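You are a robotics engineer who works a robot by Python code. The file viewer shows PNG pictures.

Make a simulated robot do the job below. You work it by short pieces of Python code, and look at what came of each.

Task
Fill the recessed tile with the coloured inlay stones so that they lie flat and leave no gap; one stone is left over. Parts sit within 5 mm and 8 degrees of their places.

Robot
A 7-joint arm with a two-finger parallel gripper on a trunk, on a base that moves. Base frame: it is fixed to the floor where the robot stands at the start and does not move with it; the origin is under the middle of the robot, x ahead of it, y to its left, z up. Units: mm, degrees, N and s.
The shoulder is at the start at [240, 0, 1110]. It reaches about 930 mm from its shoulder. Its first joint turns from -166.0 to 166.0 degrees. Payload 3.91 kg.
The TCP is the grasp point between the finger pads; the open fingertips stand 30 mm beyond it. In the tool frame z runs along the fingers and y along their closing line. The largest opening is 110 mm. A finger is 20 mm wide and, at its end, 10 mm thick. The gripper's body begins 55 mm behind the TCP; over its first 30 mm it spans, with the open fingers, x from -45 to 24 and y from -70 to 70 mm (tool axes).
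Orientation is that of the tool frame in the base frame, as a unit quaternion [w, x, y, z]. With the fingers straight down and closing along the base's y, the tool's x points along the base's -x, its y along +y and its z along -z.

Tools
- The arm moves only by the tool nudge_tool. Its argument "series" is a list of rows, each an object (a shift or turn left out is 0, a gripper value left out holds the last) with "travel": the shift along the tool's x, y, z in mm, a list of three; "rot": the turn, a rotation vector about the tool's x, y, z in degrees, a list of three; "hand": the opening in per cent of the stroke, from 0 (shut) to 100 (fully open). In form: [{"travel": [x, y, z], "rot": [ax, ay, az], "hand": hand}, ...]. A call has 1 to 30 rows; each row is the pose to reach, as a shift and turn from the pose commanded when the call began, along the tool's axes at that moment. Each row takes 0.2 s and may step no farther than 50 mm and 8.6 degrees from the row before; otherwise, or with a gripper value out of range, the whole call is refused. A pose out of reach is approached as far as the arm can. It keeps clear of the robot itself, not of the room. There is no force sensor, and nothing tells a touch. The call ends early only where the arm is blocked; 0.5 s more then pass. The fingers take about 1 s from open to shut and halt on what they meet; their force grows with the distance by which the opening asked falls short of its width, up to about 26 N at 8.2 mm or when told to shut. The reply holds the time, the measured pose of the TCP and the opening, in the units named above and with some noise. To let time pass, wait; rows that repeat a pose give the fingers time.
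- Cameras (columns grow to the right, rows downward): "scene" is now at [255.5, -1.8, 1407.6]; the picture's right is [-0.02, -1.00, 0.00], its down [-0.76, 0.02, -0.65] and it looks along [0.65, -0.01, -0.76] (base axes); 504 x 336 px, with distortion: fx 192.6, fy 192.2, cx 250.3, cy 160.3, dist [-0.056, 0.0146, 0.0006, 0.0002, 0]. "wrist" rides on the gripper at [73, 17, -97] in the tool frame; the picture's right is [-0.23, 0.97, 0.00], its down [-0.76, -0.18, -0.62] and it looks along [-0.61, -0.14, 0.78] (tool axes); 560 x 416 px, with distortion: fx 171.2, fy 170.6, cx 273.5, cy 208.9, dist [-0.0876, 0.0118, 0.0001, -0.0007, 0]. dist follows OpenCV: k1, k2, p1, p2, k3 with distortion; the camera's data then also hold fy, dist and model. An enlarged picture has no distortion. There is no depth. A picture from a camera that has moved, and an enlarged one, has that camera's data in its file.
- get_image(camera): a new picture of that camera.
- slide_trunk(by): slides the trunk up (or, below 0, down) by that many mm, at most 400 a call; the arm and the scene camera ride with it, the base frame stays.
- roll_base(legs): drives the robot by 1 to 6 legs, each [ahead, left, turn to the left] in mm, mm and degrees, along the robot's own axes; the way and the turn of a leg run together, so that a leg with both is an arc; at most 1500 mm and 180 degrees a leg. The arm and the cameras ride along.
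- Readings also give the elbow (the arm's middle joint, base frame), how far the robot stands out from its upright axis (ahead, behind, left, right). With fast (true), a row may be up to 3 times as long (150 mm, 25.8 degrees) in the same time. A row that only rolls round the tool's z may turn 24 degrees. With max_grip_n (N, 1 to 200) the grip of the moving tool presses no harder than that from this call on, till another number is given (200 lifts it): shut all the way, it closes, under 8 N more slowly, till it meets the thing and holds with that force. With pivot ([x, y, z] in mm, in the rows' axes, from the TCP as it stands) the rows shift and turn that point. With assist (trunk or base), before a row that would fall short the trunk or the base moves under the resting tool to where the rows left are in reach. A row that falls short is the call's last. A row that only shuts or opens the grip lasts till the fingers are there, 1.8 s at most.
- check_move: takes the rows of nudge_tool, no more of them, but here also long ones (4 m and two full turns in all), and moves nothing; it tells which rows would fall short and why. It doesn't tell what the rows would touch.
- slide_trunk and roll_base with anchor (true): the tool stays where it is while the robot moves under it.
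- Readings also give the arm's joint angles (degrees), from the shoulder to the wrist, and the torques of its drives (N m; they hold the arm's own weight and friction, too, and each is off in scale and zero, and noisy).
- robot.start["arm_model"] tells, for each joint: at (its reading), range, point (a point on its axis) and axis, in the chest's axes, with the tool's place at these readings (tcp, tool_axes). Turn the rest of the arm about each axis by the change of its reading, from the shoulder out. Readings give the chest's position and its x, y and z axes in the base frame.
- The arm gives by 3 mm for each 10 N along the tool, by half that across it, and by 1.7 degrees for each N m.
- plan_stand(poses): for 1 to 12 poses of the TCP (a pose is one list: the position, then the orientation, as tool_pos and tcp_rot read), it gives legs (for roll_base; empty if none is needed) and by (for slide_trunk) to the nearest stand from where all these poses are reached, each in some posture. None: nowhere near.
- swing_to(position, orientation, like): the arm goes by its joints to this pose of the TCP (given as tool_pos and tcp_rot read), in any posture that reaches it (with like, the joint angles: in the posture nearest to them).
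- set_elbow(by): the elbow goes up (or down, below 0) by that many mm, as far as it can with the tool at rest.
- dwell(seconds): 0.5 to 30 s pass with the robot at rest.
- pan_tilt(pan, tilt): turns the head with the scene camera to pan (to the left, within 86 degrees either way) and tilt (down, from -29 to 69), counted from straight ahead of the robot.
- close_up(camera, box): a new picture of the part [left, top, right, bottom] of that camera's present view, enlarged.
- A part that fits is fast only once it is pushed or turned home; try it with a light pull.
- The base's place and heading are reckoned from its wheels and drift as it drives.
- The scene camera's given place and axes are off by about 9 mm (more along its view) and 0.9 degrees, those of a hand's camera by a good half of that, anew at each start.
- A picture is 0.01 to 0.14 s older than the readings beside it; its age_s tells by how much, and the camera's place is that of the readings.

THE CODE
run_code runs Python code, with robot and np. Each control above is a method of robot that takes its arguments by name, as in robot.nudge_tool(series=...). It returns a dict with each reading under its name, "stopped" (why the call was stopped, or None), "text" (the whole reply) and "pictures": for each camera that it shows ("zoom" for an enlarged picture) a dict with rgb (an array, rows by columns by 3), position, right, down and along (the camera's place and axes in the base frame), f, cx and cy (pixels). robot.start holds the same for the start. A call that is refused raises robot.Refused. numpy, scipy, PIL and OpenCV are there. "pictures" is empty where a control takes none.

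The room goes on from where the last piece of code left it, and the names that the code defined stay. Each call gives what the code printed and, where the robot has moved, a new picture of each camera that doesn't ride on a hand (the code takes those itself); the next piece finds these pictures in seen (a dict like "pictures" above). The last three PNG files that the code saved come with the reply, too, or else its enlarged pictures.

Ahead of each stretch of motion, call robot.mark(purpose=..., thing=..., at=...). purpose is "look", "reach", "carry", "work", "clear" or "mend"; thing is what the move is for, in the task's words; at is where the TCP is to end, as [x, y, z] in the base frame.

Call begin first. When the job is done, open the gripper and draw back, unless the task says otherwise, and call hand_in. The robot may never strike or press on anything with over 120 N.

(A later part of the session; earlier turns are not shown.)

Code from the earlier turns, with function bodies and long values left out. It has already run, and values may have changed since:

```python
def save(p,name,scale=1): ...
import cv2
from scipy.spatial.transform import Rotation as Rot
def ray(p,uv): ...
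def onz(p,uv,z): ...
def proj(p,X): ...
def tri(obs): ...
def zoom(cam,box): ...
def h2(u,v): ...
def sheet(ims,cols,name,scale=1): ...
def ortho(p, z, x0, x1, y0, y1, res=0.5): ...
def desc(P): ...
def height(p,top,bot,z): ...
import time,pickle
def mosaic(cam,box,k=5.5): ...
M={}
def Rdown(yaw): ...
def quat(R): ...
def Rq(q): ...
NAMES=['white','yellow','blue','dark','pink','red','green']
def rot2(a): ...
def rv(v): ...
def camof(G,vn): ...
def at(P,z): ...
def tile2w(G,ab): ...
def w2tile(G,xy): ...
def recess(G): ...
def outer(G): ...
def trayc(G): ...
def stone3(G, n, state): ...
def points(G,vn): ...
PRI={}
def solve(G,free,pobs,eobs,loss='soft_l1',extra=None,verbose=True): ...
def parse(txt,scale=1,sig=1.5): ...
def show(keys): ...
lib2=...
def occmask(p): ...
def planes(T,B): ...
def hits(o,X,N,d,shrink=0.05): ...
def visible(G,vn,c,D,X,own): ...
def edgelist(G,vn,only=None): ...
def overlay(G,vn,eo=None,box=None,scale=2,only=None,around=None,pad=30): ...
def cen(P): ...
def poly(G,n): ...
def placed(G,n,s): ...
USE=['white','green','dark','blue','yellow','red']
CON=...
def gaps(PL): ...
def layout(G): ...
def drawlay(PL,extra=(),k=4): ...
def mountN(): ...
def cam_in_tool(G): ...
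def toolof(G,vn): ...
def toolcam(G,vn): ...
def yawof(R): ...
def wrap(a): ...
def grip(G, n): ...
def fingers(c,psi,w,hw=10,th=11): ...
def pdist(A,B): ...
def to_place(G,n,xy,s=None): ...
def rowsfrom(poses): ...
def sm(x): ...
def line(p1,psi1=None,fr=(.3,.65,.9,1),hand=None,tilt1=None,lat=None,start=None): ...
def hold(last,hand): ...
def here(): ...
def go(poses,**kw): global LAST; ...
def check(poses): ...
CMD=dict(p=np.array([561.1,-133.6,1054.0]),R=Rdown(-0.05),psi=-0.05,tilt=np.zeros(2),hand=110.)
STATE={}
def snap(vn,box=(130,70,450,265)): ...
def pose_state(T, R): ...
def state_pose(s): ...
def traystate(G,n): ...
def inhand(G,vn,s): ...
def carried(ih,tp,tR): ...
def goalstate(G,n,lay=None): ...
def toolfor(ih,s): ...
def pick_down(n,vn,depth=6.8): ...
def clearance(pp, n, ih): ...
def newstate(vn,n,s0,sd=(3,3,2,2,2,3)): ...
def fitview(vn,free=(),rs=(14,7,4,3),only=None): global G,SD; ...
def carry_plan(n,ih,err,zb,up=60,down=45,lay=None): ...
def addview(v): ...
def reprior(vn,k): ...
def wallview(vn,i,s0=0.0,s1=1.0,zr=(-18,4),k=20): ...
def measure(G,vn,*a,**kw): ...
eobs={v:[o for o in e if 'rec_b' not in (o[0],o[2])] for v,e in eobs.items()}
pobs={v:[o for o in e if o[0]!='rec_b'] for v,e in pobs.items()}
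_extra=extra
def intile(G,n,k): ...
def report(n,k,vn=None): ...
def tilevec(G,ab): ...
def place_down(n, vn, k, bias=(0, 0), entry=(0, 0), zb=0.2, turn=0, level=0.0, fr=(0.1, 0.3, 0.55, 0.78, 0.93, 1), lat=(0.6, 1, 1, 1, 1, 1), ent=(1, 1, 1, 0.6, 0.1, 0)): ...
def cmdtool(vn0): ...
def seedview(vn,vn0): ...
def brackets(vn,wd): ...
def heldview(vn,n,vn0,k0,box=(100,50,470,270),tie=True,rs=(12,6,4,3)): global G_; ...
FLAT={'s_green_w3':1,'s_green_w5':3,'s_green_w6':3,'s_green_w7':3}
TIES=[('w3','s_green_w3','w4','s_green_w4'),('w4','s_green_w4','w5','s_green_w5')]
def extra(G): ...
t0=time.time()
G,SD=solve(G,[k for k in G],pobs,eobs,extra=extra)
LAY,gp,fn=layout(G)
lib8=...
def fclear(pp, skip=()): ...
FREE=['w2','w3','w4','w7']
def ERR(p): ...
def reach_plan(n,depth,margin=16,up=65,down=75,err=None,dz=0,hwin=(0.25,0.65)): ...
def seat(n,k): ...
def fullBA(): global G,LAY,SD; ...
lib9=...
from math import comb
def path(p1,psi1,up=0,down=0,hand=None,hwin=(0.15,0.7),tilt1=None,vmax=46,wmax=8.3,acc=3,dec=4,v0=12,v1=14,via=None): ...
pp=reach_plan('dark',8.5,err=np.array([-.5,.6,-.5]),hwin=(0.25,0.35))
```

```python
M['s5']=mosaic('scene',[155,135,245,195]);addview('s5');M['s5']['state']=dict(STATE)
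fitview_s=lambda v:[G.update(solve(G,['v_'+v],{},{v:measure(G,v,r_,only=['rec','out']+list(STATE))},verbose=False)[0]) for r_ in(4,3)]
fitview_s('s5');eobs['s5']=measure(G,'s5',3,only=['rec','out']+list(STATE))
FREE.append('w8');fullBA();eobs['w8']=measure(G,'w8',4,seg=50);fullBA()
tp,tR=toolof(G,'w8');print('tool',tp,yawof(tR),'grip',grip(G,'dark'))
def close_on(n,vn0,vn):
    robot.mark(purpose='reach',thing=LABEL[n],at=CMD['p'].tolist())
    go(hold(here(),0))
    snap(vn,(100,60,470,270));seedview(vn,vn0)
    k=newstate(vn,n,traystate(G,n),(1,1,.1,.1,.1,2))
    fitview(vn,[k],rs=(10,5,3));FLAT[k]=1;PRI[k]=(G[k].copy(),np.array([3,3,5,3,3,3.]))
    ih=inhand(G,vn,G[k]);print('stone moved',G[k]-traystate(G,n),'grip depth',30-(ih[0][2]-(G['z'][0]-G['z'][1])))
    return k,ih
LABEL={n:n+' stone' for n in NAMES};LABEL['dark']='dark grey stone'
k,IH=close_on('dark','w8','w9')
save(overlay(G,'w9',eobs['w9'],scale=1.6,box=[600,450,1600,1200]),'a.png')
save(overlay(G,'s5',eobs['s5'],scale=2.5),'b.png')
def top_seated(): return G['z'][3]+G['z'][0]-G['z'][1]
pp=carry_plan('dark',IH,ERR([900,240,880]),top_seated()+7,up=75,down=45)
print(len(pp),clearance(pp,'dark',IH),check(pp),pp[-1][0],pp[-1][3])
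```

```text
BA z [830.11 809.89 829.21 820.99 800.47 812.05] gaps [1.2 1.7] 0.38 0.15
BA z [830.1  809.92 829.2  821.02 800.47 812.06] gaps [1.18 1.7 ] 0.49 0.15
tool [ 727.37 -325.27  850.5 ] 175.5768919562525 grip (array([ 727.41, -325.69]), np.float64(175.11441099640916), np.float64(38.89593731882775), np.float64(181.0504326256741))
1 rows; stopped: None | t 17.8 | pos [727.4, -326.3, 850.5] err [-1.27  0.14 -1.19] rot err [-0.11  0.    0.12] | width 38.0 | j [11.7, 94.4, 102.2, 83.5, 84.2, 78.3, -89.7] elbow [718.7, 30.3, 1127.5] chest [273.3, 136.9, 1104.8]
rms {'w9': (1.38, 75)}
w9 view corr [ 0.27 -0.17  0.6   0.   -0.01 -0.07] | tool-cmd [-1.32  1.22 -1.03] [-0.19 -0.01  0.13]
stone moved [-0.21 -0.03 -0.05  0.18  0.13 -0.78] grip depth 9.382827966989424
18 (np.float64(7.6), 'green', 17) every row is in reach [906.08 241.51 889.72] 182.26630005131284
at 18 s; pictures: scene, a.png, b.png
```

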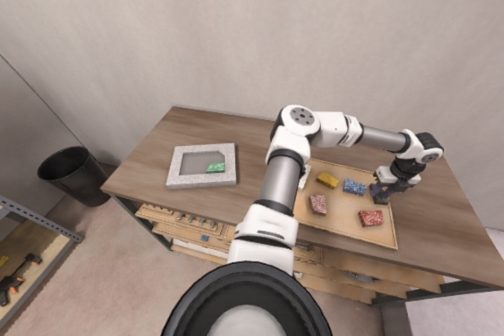

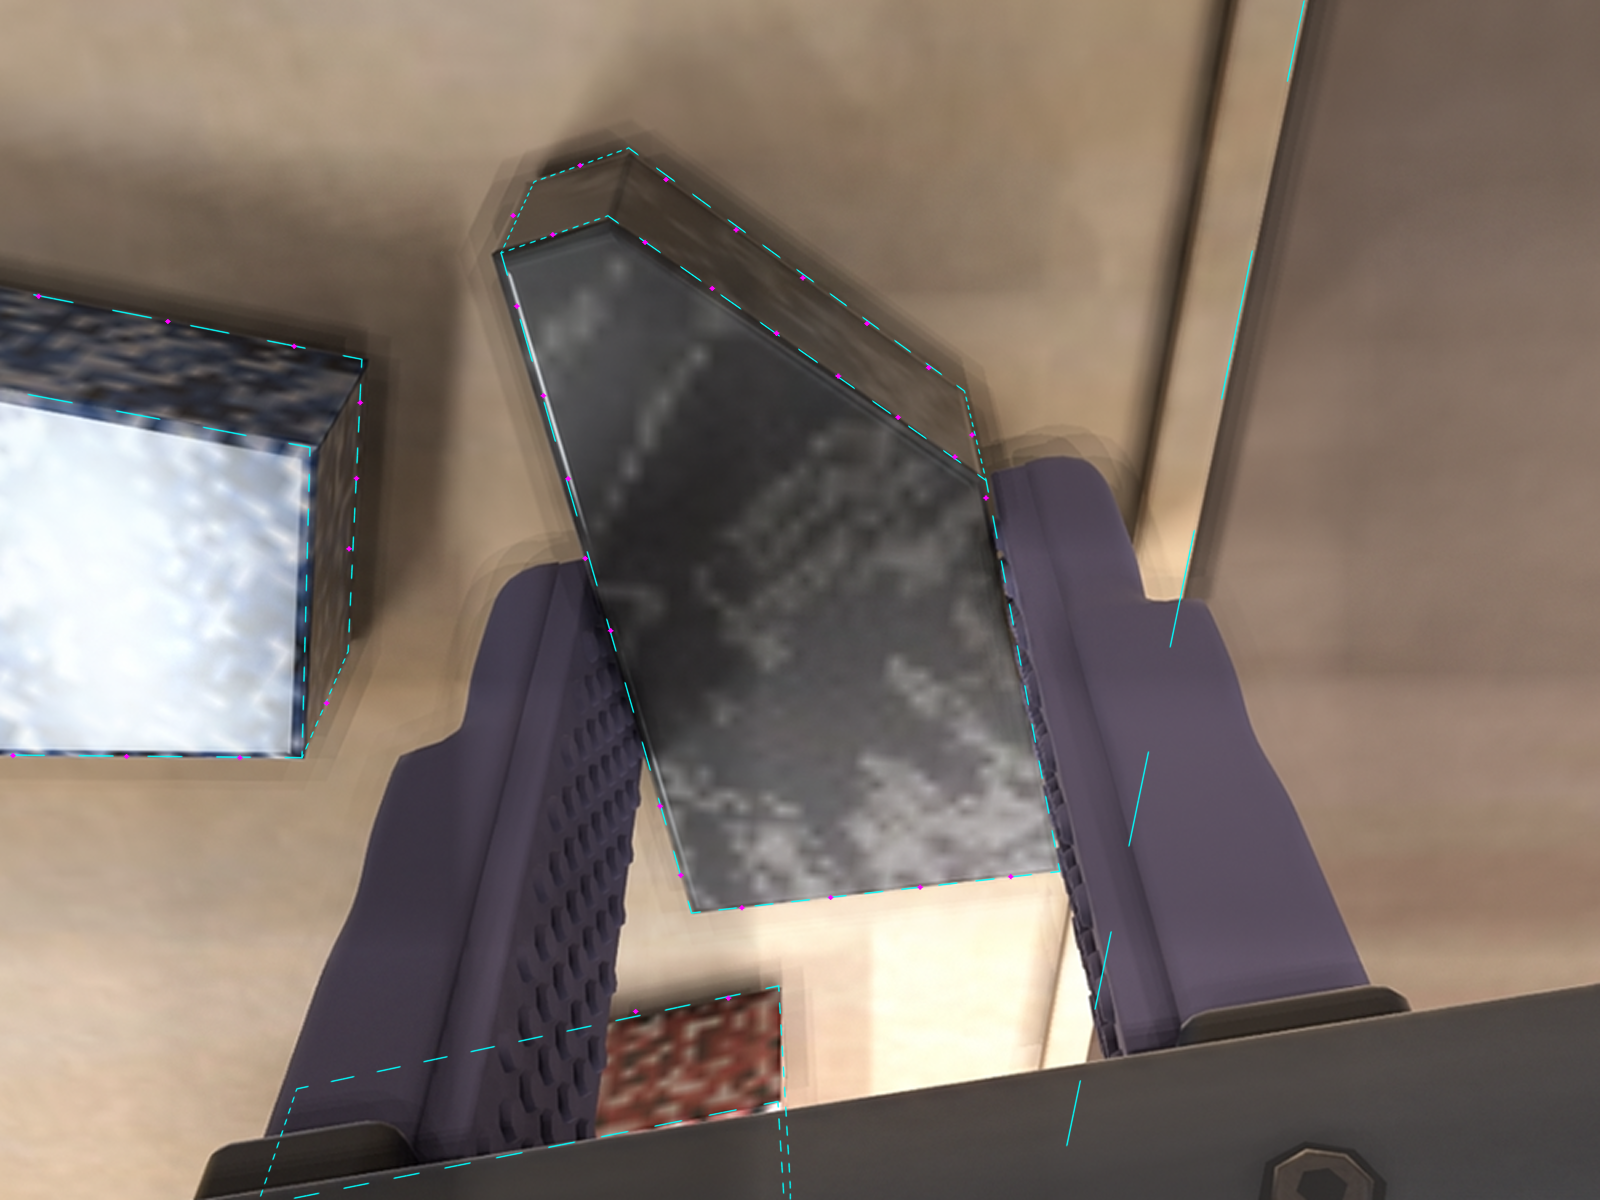

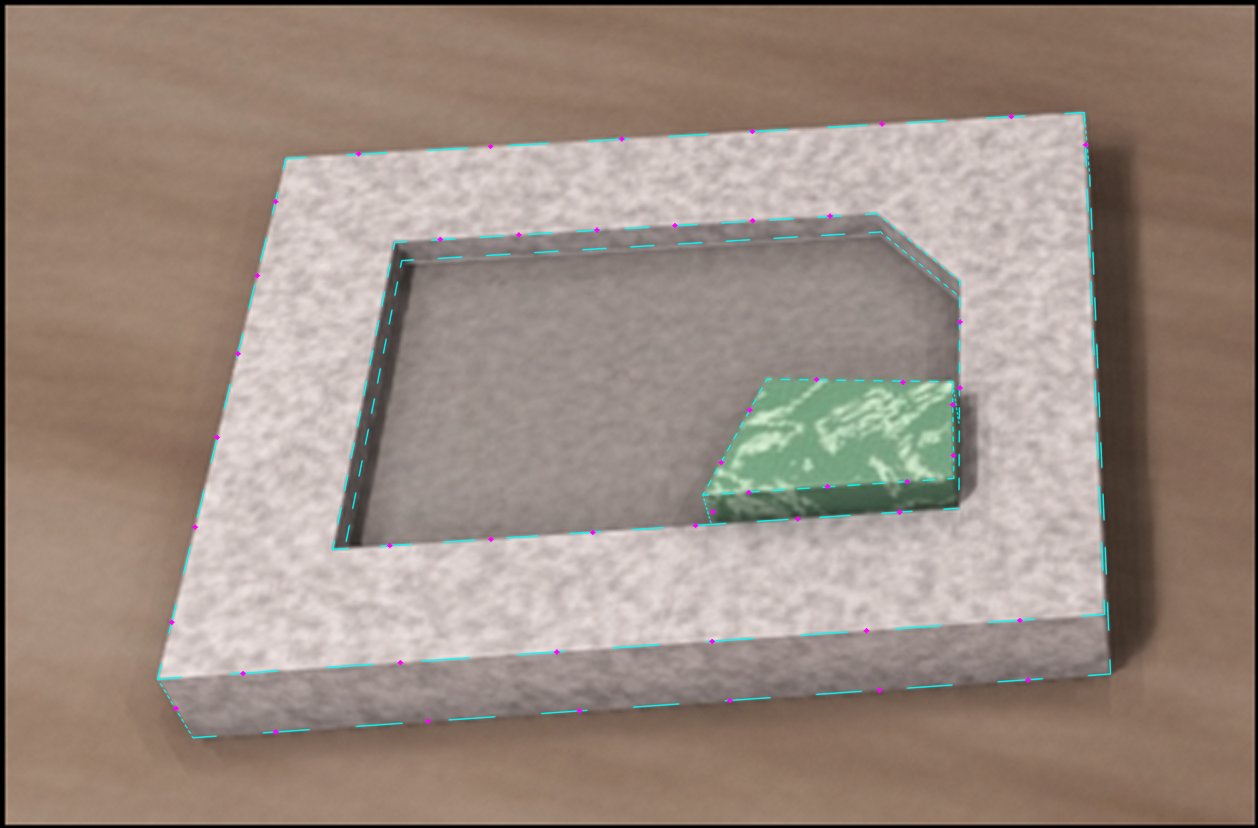

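```python
src=lib2[lib2.index('def measure'):lib2.index('def overlay')]
src=src.replace("def measure","def _measure").replace("if ob in SPECK:\n","if ob in SPECK or (ob in NAMES and kind=='sil'):\n")
src=src.replace("dd=np.linalg.norm(pr-bg[:,None,:],axis=2).mean(0)","dd=np.minimum(np.linalg.norm(pr-bg[:,None,:],axis=2),70 if p['cam']=='wrist' and np.linalg.norm(A-c['position'])<260 else 300).mean(0)")
exec(src)
for it in range(2):
    for v in('w8','w9'): eobs[v]=measure(G,v,6-2*it,seg=50)
    fullBA()
print(*desc(poly(G,'dark')));print(G[k]-traystate(G,'dark'))
IH=inhand(G,'w9',G[k])
save(overlay(G,'w9',eobs['w9'],scale=2.4,box=[850,500,1350,1100]),'b.png')
pp=carry_plan('dark',IH,ERR([900,240,880]),top_seated()+7,up=75,down=45)
print(len(pp),clearance(pp,'dark',IH))
robot.mark(purpose='carry',thing=LABEL['dark'],at=toolfor(IH,goalstate(G,'dark'))[0].tolist())
r=go(pp)
k=heldview('w10','dark','w9',k);FREE.append('w10')
report('dark',k)
save(overlay(G,'w10',eobs['w10'],scale=1.1,box=[250,150,1700,1300]),'a.png')
```

```text
BA z [830.06 809.87 829.15 820.94 800.41 812.04] gaps [1.17 1.63] 0.71 0.2
BA z [830.06 809.88 829.14 820.95 800.4  812.04] gaps [1.13 1.69] 1.11 0.27
L [8.9, 40.9, 47.7, 40.8, 73.2] ang [104.8, 120.4, 138.6, 84.8, 91.4] A 2500 c [734.3, -324.8]
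[-0.26  0.26  0.02  0.01  0.01 -0.31]
18 (np.float64(7.7), 'green', 17)
18 rows; stopped: None | t 21.8 | pos [904.4, 242.6, 889.1] err [-1.62  1.32 -0.5 ] rot err [ 0.23  0.12 -0.11] | width 38.0 | j [-57.6, 97.5, 98.9, 94.3, 83.2, 80.7, -37.2] elbow [598.2, 418.5, 1149.7] chest [272.5, 136.6, 1106.1]
rms {'w10': (1.19, 77)}
w10 view corr [ 0.51 -0.56  0.39 -0.   -0.11  0.02] | tool-cmd [-1.73  1.8  -1.31] [ 0.09  0.02 -0.11]
in-hand change [ 0.29  0.01 -0.11] [ 0.05 -0.34  0.05]
dark off from layout (a,b,turn) [0.61 0.3 ] -0.16 bottom over floor 26.78 tilt [0.31 0.4 ]
    ('dark', 1, 'rec', 2) [0.61 0.46] 
    ('dark', 2, 'rec', 3) [-0.02  0.9 ] 
    ('dark', 0, 'rec', 1) [ 1.22 -0.29] 
    ('blue', 0, 'dark', 4) [2.24 2.27] (not laid yet)
    ('dark', 3, 'green', 0) [1.33 1.72]
at 22 s; pictures: scene, b.png, a.png
```

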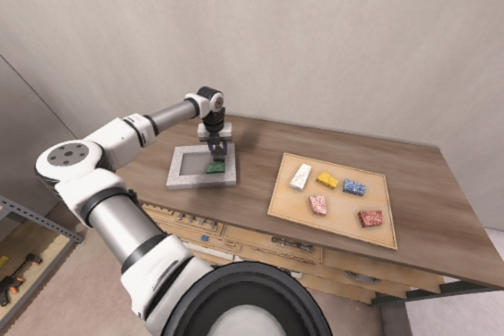

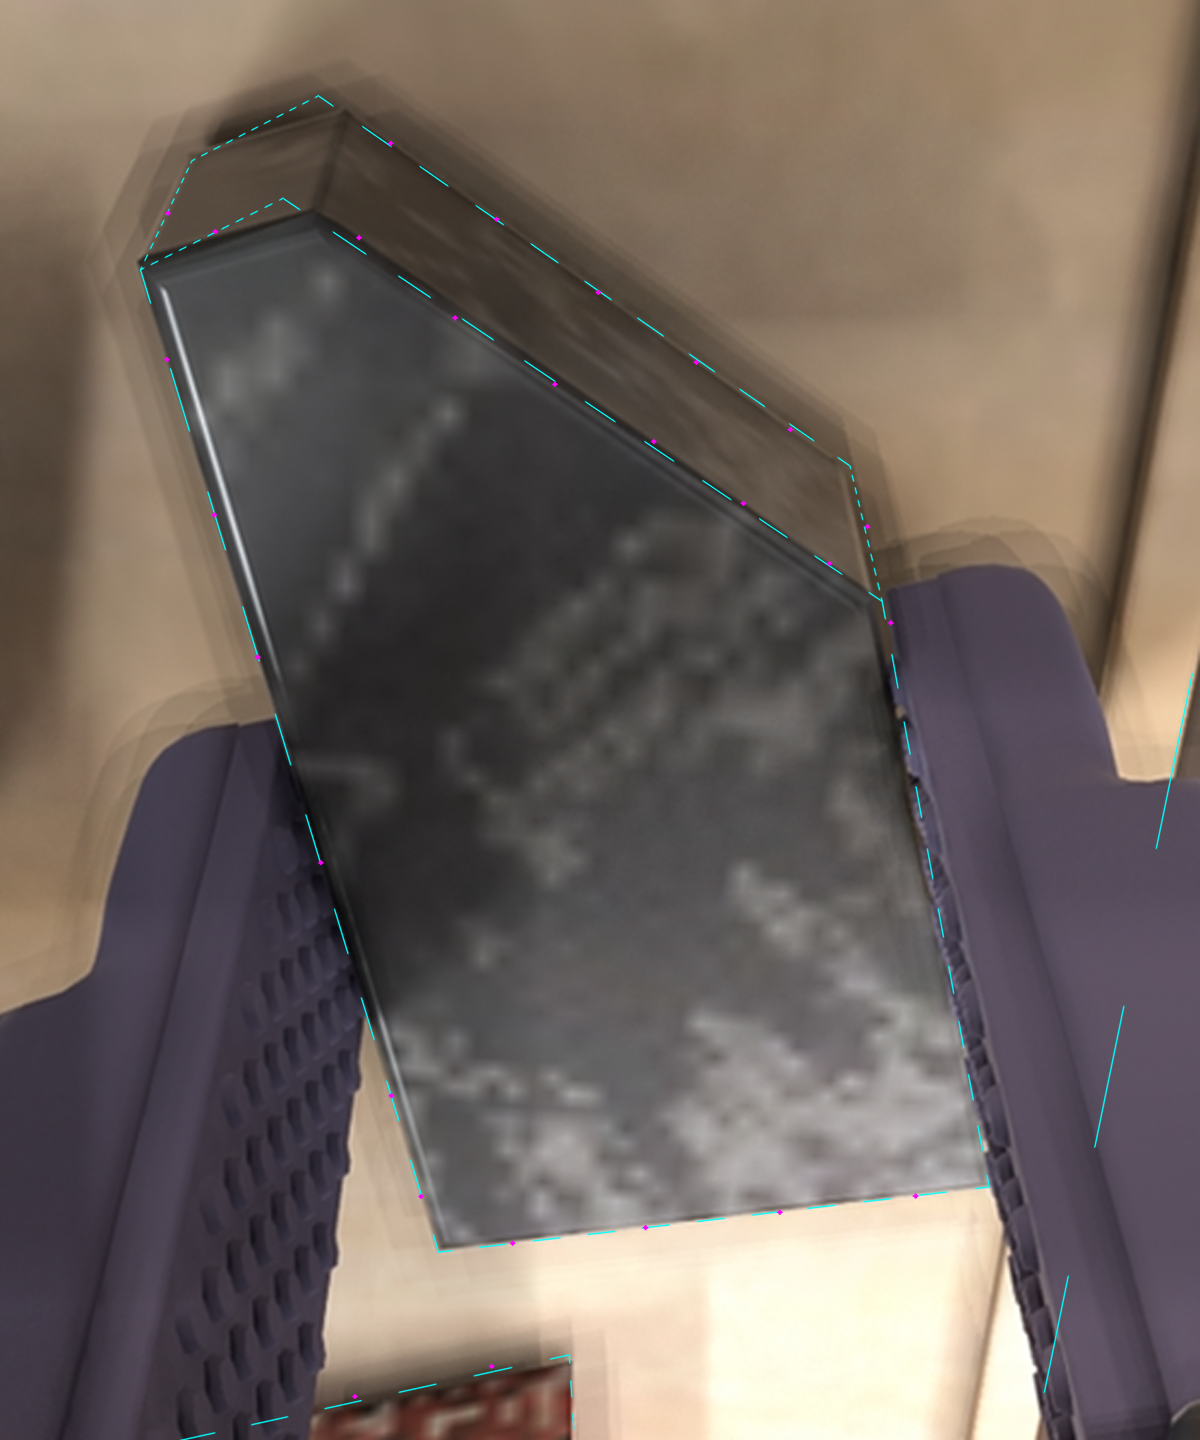

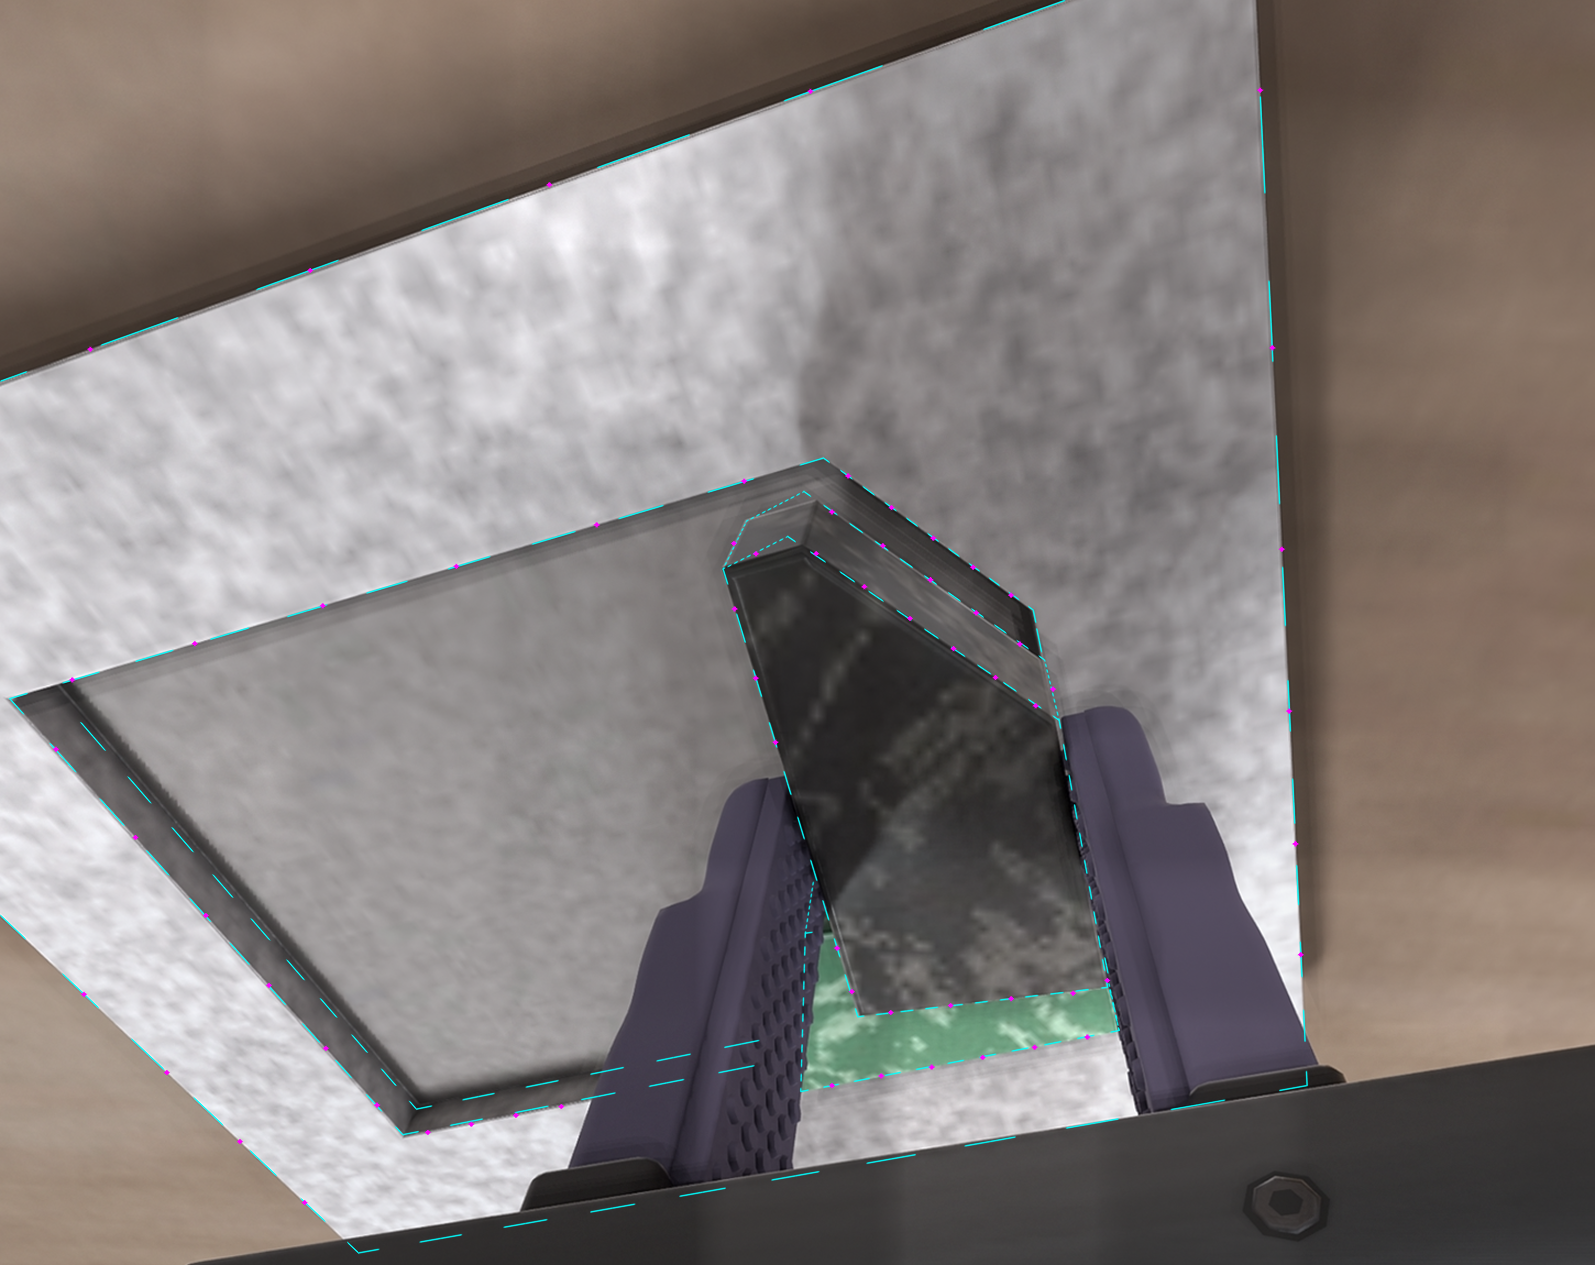

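```python
def parse2(txt,scale,org,sig): return [(a,b,c+org,d) for a,b,c,d in parse(txt,scale,sig)]
pobs['w9']=parse2("dark t0 138 262 t1 317 209 b1 347 110 t3 985 1185 t4 438 1249",2.4,(850,500),0.7)
pobs['w10']=parse2("dark t0 724 568 t1 804 544 b1 817 501 b0 746 521",1.1,(250,150),1.0)
G['L']=np.concatenate([LAY[n] for n in USE]+[[1.15,1.65]])
WALL=np.array([c[2]=='rec' for c in CON]);_extra2=extra
def extra(G):
    x=G['L'];PL={n:placed(G,n,x[3*k:3*k+3]) for k,n in enumerate(USE)};PL['rec']=recess(G)
    return np.r_[_extra2(G),((gaps(PL)-np.where(WALL,x[-2],x[-1])[:,None])/0.12).ravel()]
def nofinger(vn,n):
    # edges beside the +y finger cannot be told from its pad
    tp,tR=toolof(G,vn);D=points(G,vn);out=[]
    for o in eobs[vn]:
        if o[0].startswith(n):
            a=tR.T@(D[o[0]][o[1]]-tp);b=tR.T@(D[o[2]][o[3]]-tp)
            if n=='dark' and min(a[1],b[1])>12 and min(a[0],b[0])<15: continue
        out.append(o)
    eobs[vn]=out
t0=time.time()
for v in('w9','w10'): nofinger(v,'dark')
fullBA()
for v in('w8','w9','w10'): eobs[v]=measure(G,v,4,seg=40)
for v in('w9','w10'): nofinger(v,'dark')
fullBA();print(time.time()-t0)
print(*desc(poly(G,'dark')));report('dark',k);report('green',STATE['green'])
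save(overlay(G,'w10',eobs['w10'],scale=2.2,box=[830,500,1400,1180]),'a.png')
```

```text
BA z [830.02 809.82 829.23 820.99 800.5  811.99] gaps [1.29 1.49] 0.18 0.08
BA z [829.89 809.78 829.26 821.06 800.53 811.9 ] gaps [1.25 1.41] 0.17 0.09
69.27793288230896
L [10.1, 38.6, 48.1, 40.9, 73.5] ang [94.6, 130.0, 139.9, 84.0, 91.5] A 2495 c [734.5, -325.0]
dark off from layout (a,b,turn) [0.75 0.  ] -0.22 bottom over floor 26.47 tilt [0.29 0.29]
    ('dark', 1, 'rec', 2) [0.5  0.67] 
    ('dark', 2, 'rec', 3) [0.41 0.76] 
    ('dark', 0, 'rec', 1) [1.11 1.15] 
    ('blue', 0, 'dark', 4) [2.17 2.1 ] (not laid yet)
    ('dark', 3, 'green', 0) [1.06 1.44] 
green off from layout (a,b,turn) [ 0.73 -0.01] 0.36 bottom over floor -0.01 tilt [-0.01 -0.  ]
    ('green', 1, 'rec', 3) [0.8  0.29] 
    ('green', 2, 'rec', 4) [1.29 1.13] 
    ('dark', 3, 'green', 0) [1.07 1.3 ] (not laid yet)
    ('red', 1, 'green', 3) [2.06 2.3 ] (not laid yet)
    ('blue', 1, 'green', 0) [1.55 1.56] (not laid yet)
at 22 s; pictures: a.png
```

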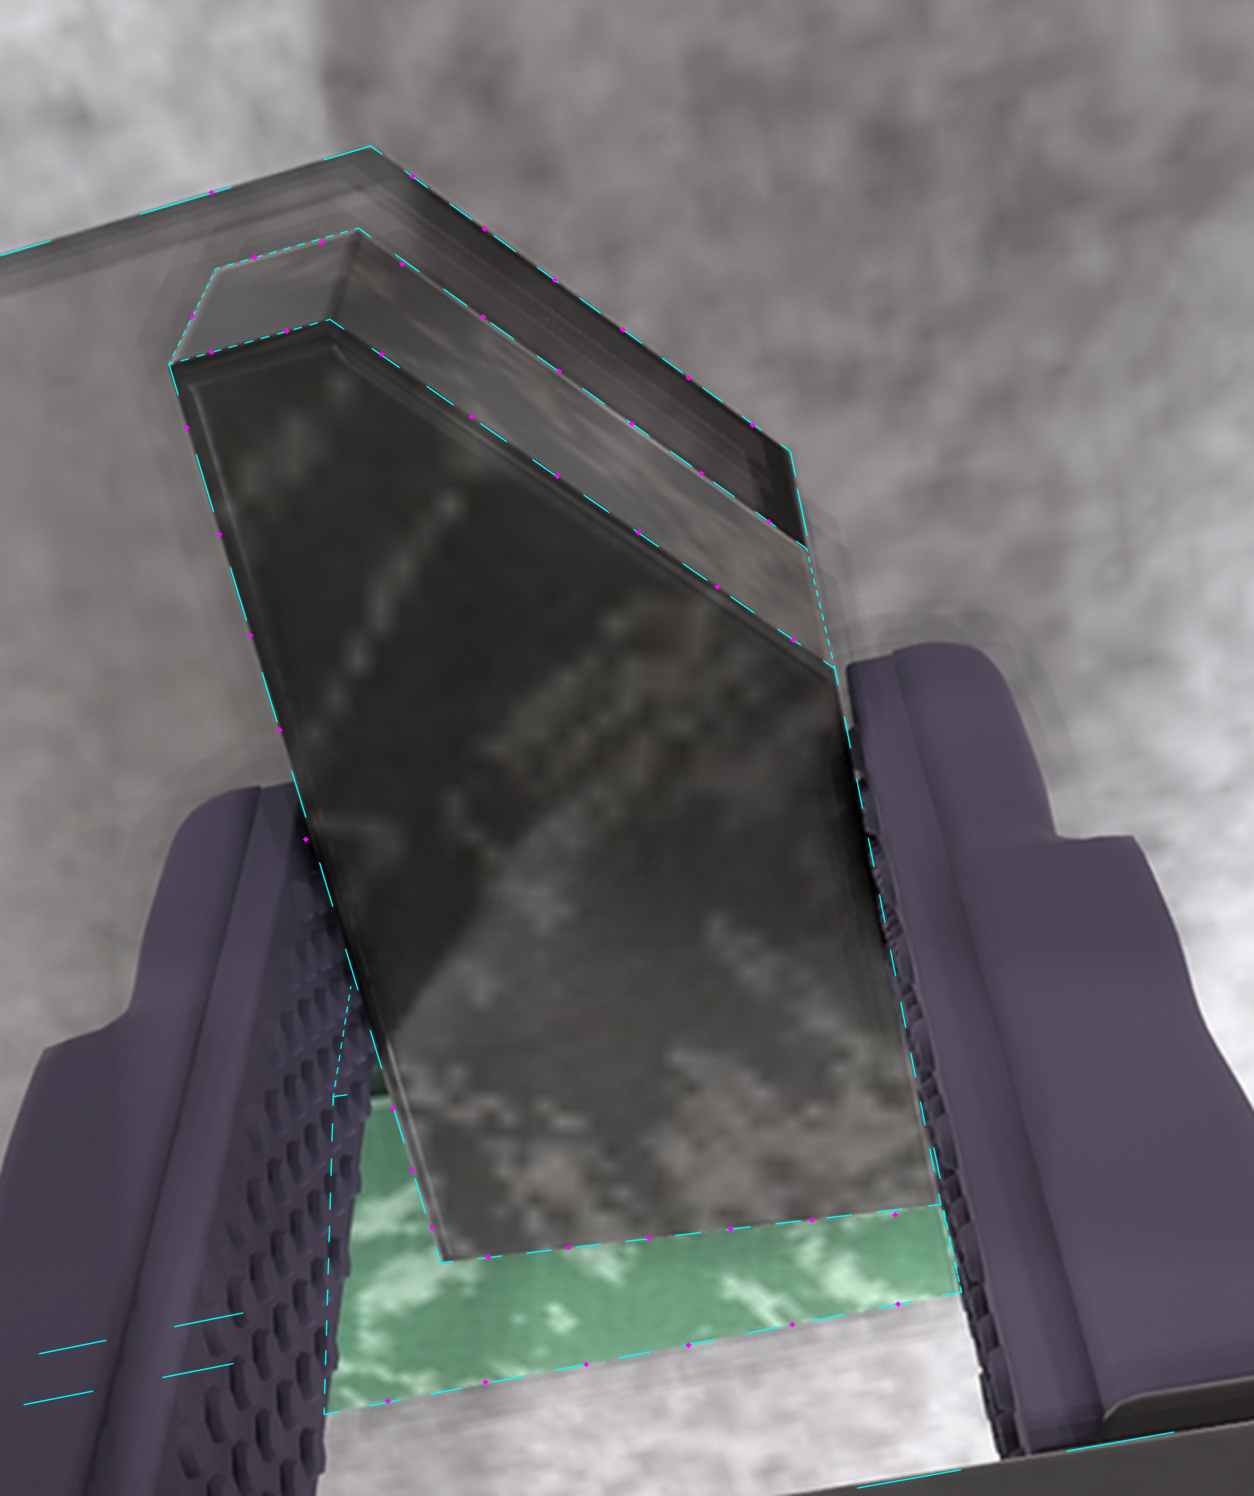

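```python
def put(n,vn0,k0,vn,vn2,opening,**kw):
    pp=place_down(n,vn0,k0,**kw)
    robot.mark(purpose='carry',thing=LABEL[n],at=pp[-1][0].tolist())
    r=go(pp)
    k=heldview(vn,n,vn0,k0,tie=False);report(n,k)
    e=(toolof(G,vn)[0]-CMD['p'])-(toolof(G,vn0)[0]-M[vn0]['cmd']['p']);print('held back by',e,'torques',r['joint torques'])
    if r['stopped'] or e[2]>1.6 or np.linalg.norm(e[:2])>1.2 or np.abs(G[k][3:5]).max()>1.5:
        print('NOT released');return k,False
    robot.mark(purpose='clear',thing=LABEL[n],at=CMD['p'].tolist())
    go(hold(here(),opening))
    snap(vn2,(100,50,470,270));seedview(vn2,vn)
    s=G[k].copy();s[2]=G['z'][3];s[3:5]=0
    k2=newstate(vn2,n,s,(1,1,1,1,1,1))
    fitview(vn2,[k2],rs=(8,5,3));report(n,k2)
    return k2,True
k,ok=put('dark','w10',k,'w11','w12',47,bias=(.45,.05),entry=(-.6,0),zb=0.1,level=0.5,fr=(.08,.24,.45,.66,.84,.95,1),lat=(.6,1,1,1,1,1,1),ent=(1,1,1,1,.5,0,0))
v='w12' if ok else 'w11'
save(overlay(G,v,eobs[v],scale=1.6,box=[600,450,1600,1250]),'a.png')
```

```text
move [ -0.07   0.38 -26.38] turn [-0.14 -0.15  0.22]
7 rows; stopped: None | t 23.7 | pos [903.6, 244.5, 862.1] err [-2.34  2.84 -1.12] rot err [-0.2   0.03  0.24] | width 38.0 | j [-57.4, 95.5, 100.8, 93.8, 84.9, 78.8, -37.4] elbow [597.2, 423.3, 1135.2] chest [272.4, 136.6, 1106.1]
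rms {'w11': (0.95, 57)}
w11 view corr [-0.38  0.09 -0.41 -0.2  -0.11  0.06] | tool-cmd [-1.77  2.93 -0.19] [-0.44  0.1   0.21]
in-hand change [-0.28  0.23 -0.88] [-0.1  -1.17 -0.24]
dark off from layout (a,b,turn) [ 0.06 -0.09] 0.53 bottom over floor 2.15 tilt [-0.51  1.42]
    ('dark', 1, 'rec', 2) [1.49 1.16] 
    ('dark', 2, 'rec', 3) [1.18 0.91] 
    ('dark', 0, 'rec', 1) [1.41 1.33] 
    ('blue', 0, 'dark', 4) [1.05 1.92] (not laid yet)
    ('dark', 3, 'green', 0) [1.22 1.07] 
held back by [0.19 0.93 1.19] torques [1.37, 22.34, -8.13, -0.18, -0.06, -0.14, -0.07]
1 rows; stopped: None | t 24.6 | pos [903.8, 244.4, 862.0] err [-2.14  2.74 -1.22] rot err [-0.2   0.03  0.24] | width 47.3 | j [-57.4, 95.4, 100.8, 93.7, 84.9, 78.7, -37.4] elbow [597.2, 423.3, 1135.2] chest [272.3, 136.5, 1106.1]
rms {'w12': (1.03, 62)}
w12 view corr [-0.25  0.08 -0.56 -0.18 -0.08  0.07] | tool-cmd [-1.59  2.83 -0.41] [-0.44  0.12  0.22]
dark off from layout (a,b,turn) [0.27 0.54] 0.39 bottom over floor 1.25 tilt [-0.47  0.57]
    ('dark', 1, 'rec', 2) [0.84 0.61] 
    ('dark', 2, 'rec', 3) [0.95 0.79] 
    ('dark', 0, 'rec', 1) [0.74 0.67] 
    ('blue', 0, 'dark', 4) [1.29 1.99] (not laid yet)
    ('dark', 3, 'green', 0) [1.81 1.75]
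at 25 s; pictures: scene, a.png
```

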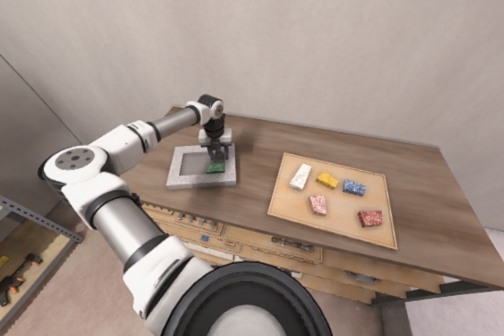

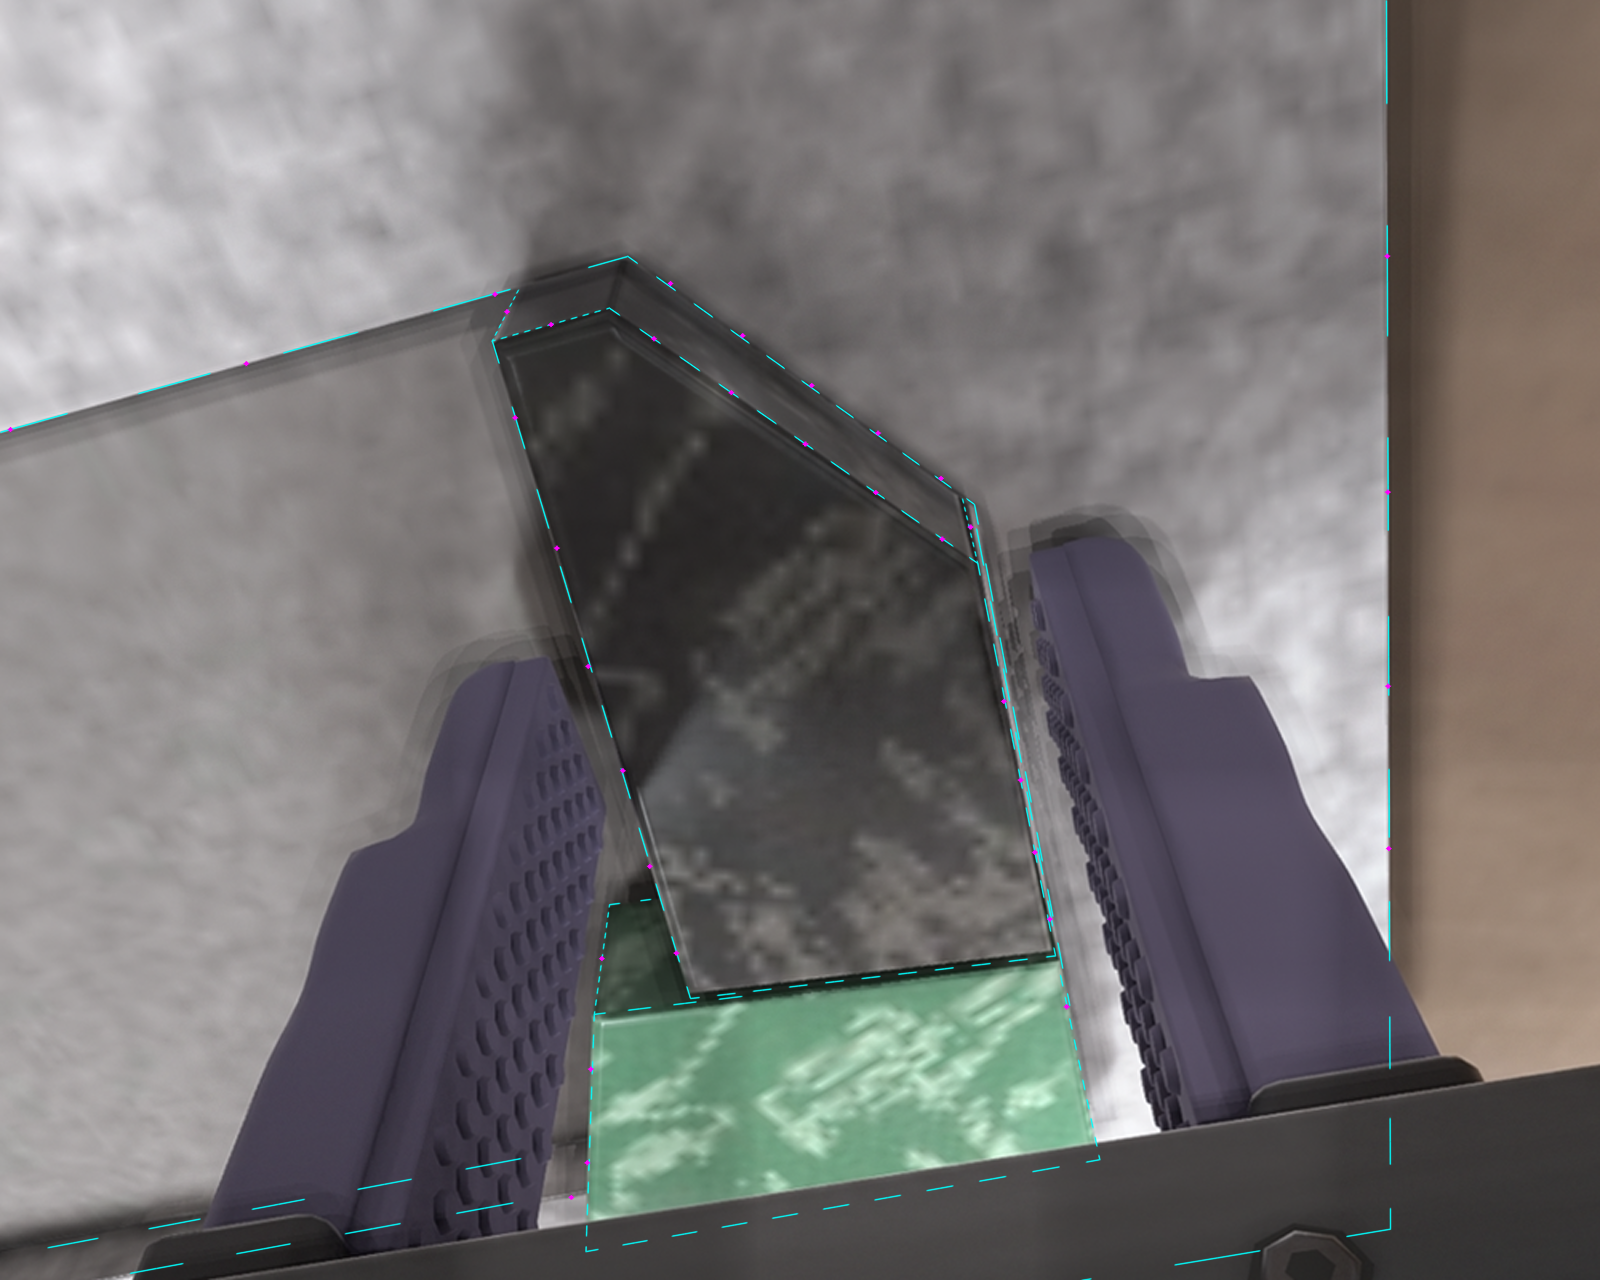

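```python
def flatfit(vn,n,k,rs=(7,4,3),others=()):
    G[k][2]=G['z'][3];G[k][3:5]=0;PRI[k]=(G[k].copy(),np.array([1,1,.03,.03,.03,1]))
    fitview(vn,[k]+list(others),rs=rs)
def facewarp(vn,n,k,res=.1):
    c=camof(G,vn);P=poly(G,n);L=P-P.mean(0);T,R=state_pose(G[k]);th=G['z'][0]-G['z'][1]
    xs=np.arange(L[:,0].min(),L[:,0].max(),res);ys=np.arange(L[:,1].min(),L[:,1].max(),res);X,Y=np.meshgrid(xs,ys)
    uv=proj(c,np.c_[X.ravel(),Y.ravel(),np.full(X.size,th)]@R.T+T).astype(np.float32).reshape(*X.shape,2)
    return cv2.remap(c['rgb'],uv[...,0],uv[...,1],cv2.INTER_CUBIC)
def shift_between(v1,v2,uvs,h=30):
    out=[]
    for u,v in uvs:
        a=M[v1]['rgb'][v-h:v+h,u-h:u+h];b=M[v2]['rgb'][v-h-12:v+h+12,u-h-12:u+h+12]
        f=lambda im:(lambda g:cv2.GaussianBlur(g,(0,0),1)-cv2.GaussianBlur(g,(0,0),6))(cv2.cvtColor(im,cv2.COLOR_RGB2GRAY).astype(np.float32))
        s=cv2.matchTemplate(cv2.resize(f(b),None,fx=4,fy=4,interpolation=cv2.INTER_CUBIC),cv2.resize(f(a),None,fx=4,fy=4,interpolation=cv2.INTER_CUBIC),cv2.TM_CCOEFF_NORMED);_,m,_,l=cv2.minMaxLoc(s)
        out.append((l[0]/4-12,l[1]/4-12,round(m,2)))
    return out
pts=[(1000,730),(1170,1000),(1080,1020)]
print([(M[v]['cx'],M[v]['cy'],M[v]['f']) for v in('w10','w11','w12')])
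print(shift_between('w10','w11',pts),shift_between('w11','w12',pts))
flatfit('w12','dark',k);report('dark',k)
save(overlay(G,'w12',eobs['w12'],scale=2.2,box=[830,550,1400,1220]),'a.png')
M['s6']=mosaic('scene',[155,135,245,195]);addview('s6');M['s6']['state']=dict(STATE,dark=k)
save(overlay(G,'s6',scale=3),'b.png')
```

```text
[(np.float64(1096.9219948849104), np.float64(1008.4506512301012), 909.0), (np.float64(1096.9219948849104), np.float64(1008.4506512301012), 909.0), (np.float64(1096.9219948849104), np.float64(1008.4506512301012), 909.0)]
[(0.5, 0.25, 0.85), (0.0, 0.0, 0.96), (0.0, 0.0, 0.97)] [(1.0, -2.25, 0.88), (-0.5, -3.5, 0.96), (0.0, -3.25, 0.97)]
rms {'w12': (1.3, 74)}
w12 view corr [-0.58 -0.63 -0.96  0.05 -0.22  0.06] | tool-cmd [-1.66  2.53 -0.95] [-0.21 -0.03  0.21]
dark off from layout (a,b,turn) [0.25 0.59] 0.43 bottom over floor 0.01 tilt [-0.  0.]
    ('dark', 1, 'rec', 2) [0.85 0.59] 
    ('dark', 2, 'rec', 3) [0.98 0.79] 
    ('dark', 0, 'rec', 1) [0.7  0.63] 
    ('blue', 0, 'dark', 4) [1.24 1.99] (not laid yet)
    ('dark', 3, 'green', 0) [1.86 1.78]
at 25 s; pictures: a.png, b.png
```

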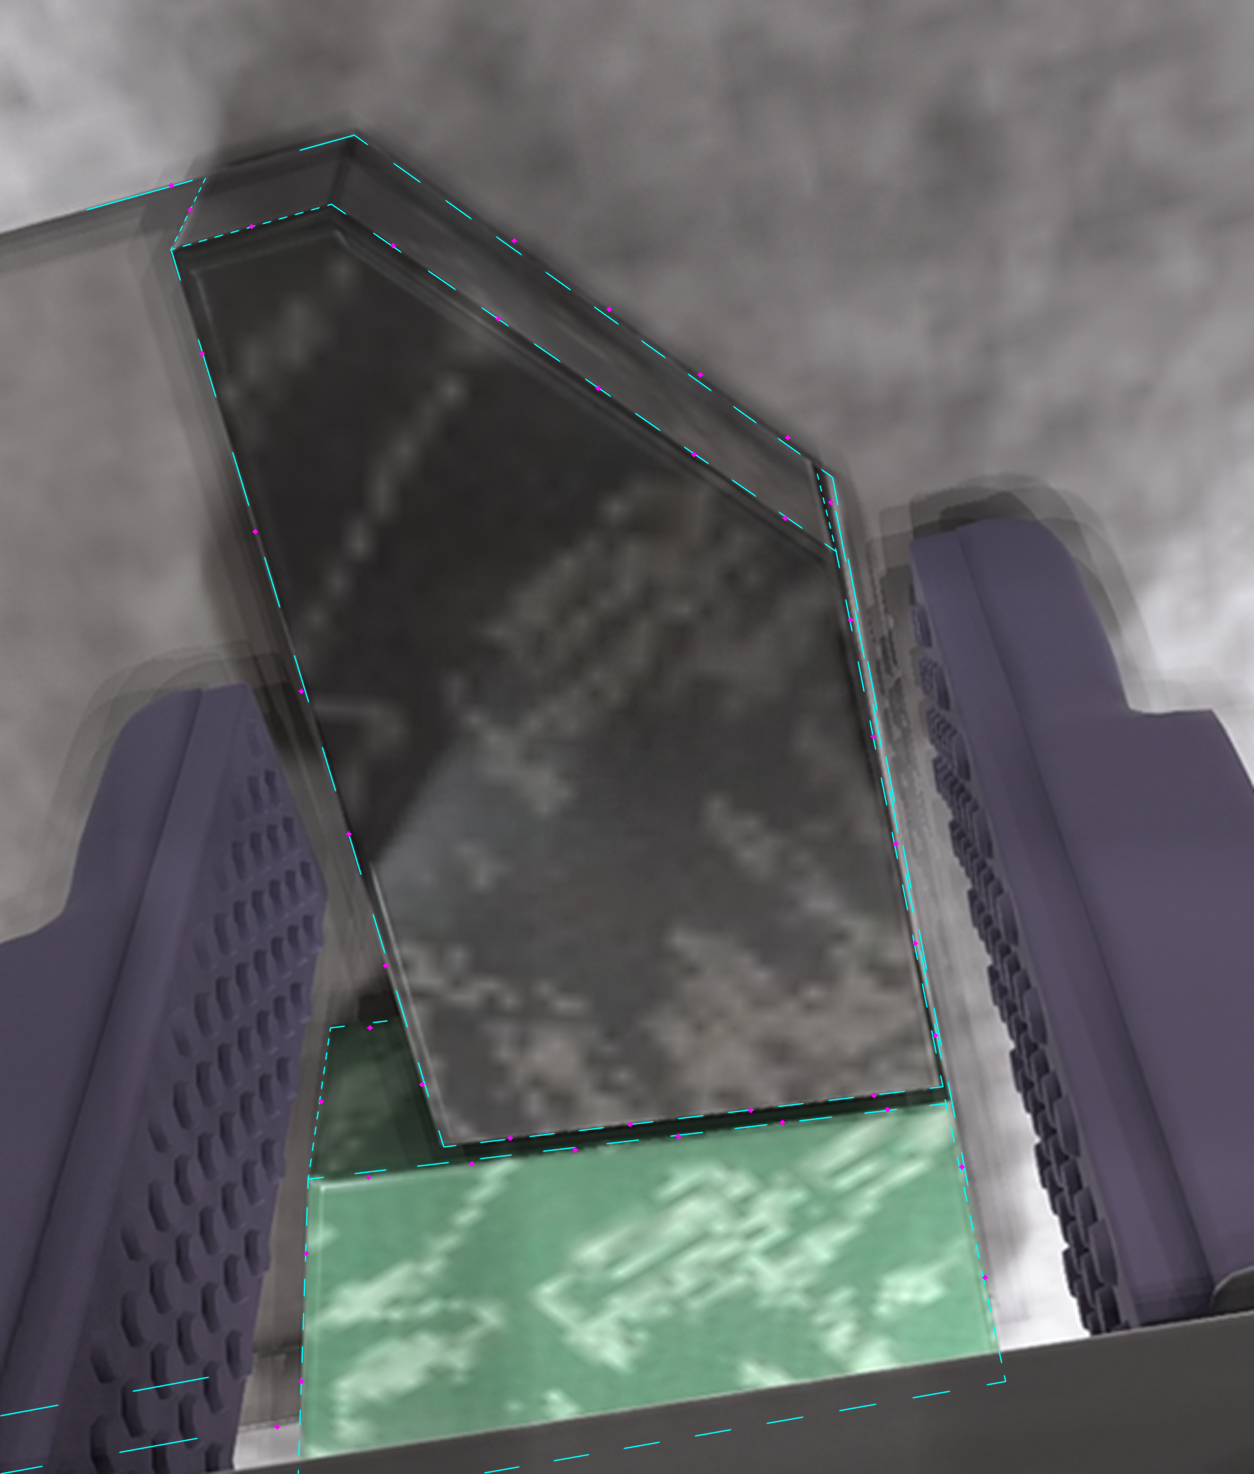

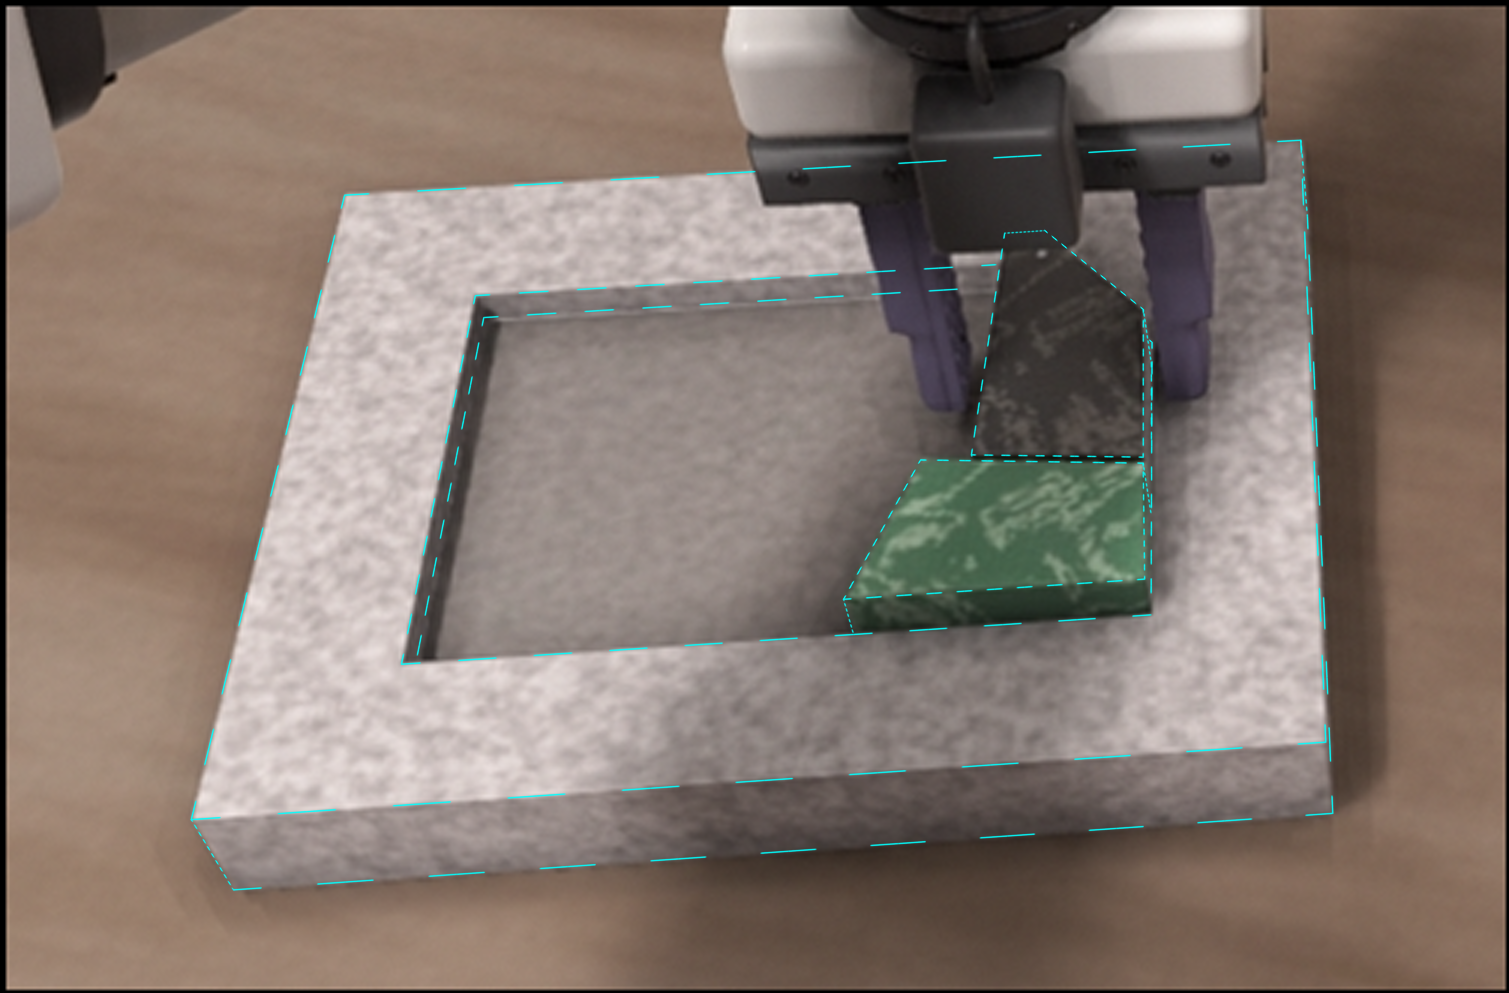

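```python
seat('dark',k);eobs.pop('w11');G.pop('s_dark_w11');G.pop('v_w11');M['w11']['state']={}
FREE.append('w12');FREE.remove('w10')
fullBA()
for n in STATE: report(n,STATE[n])
pp=reach_plan('blue',8.5,margin=11,hwin=(0.2,0.6))
print(len(pp),fclear(pp),check(pp),[q[0].round().tolist() for q in pp[:3]+pp[-5:]],pp[-1][2:4])
```

```text
BA z [830.1  810.02 829.18 821.18 800.45 812.02] gaps [1.35 1.33] 0.17 0.09
green off from layout (a,b,turn) [ 0.85 -0.05] 0.42 bottom over floor -0.01 tilt [ 0.01 -0.02]
    ('green', 1, 'rec', 3) [0.77 0.23] 
    ('green', 2, 'rec', 4) [1.38 1.19] 
    ('dark', 3, 'green', 0) [1.85 1.93] 
    ('red', 1, 'green', 3) [2.1  2.38] (not laid yet)
    ('blue', 1, 'green', 0) [1.52 1.56] (not laid yet)
dark off from layout (a,b,turn) [0.35 0.69] 0.35 bottom over floor 0.01 tilt [-0.01 -0.  ]
    ('dark', 1, 'rec', 2) [0.78 0.62] 
    ('dark', 2, 'rec', 3) [0.93 0.78] 
    ('dark', 0, 'rec', 1) [0.65 0.59] 
    ('blue', 0, 'dark', 4) [1.29 1.94] (not laid yet)
    ('dark', 3, 'green', 0) [1.85 1.93] 
17 (3.4, 'dark', 0) every row is in reach [[906.0, 242.0, 871.0], [906.0, 241.0, 886.0], [896.0, 210.0, 905.0], [760.0, -224.0, 898.0], [754.0, -244.0, 880.0], [754.0, -245.0, 866.0], [754.0, -245.0, 857.0], [754.0, -245.0, 853.0]] (np.float64(81.84353619821005), np.float64(152.17442274847872))
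at 25 s; pictures: scene
```

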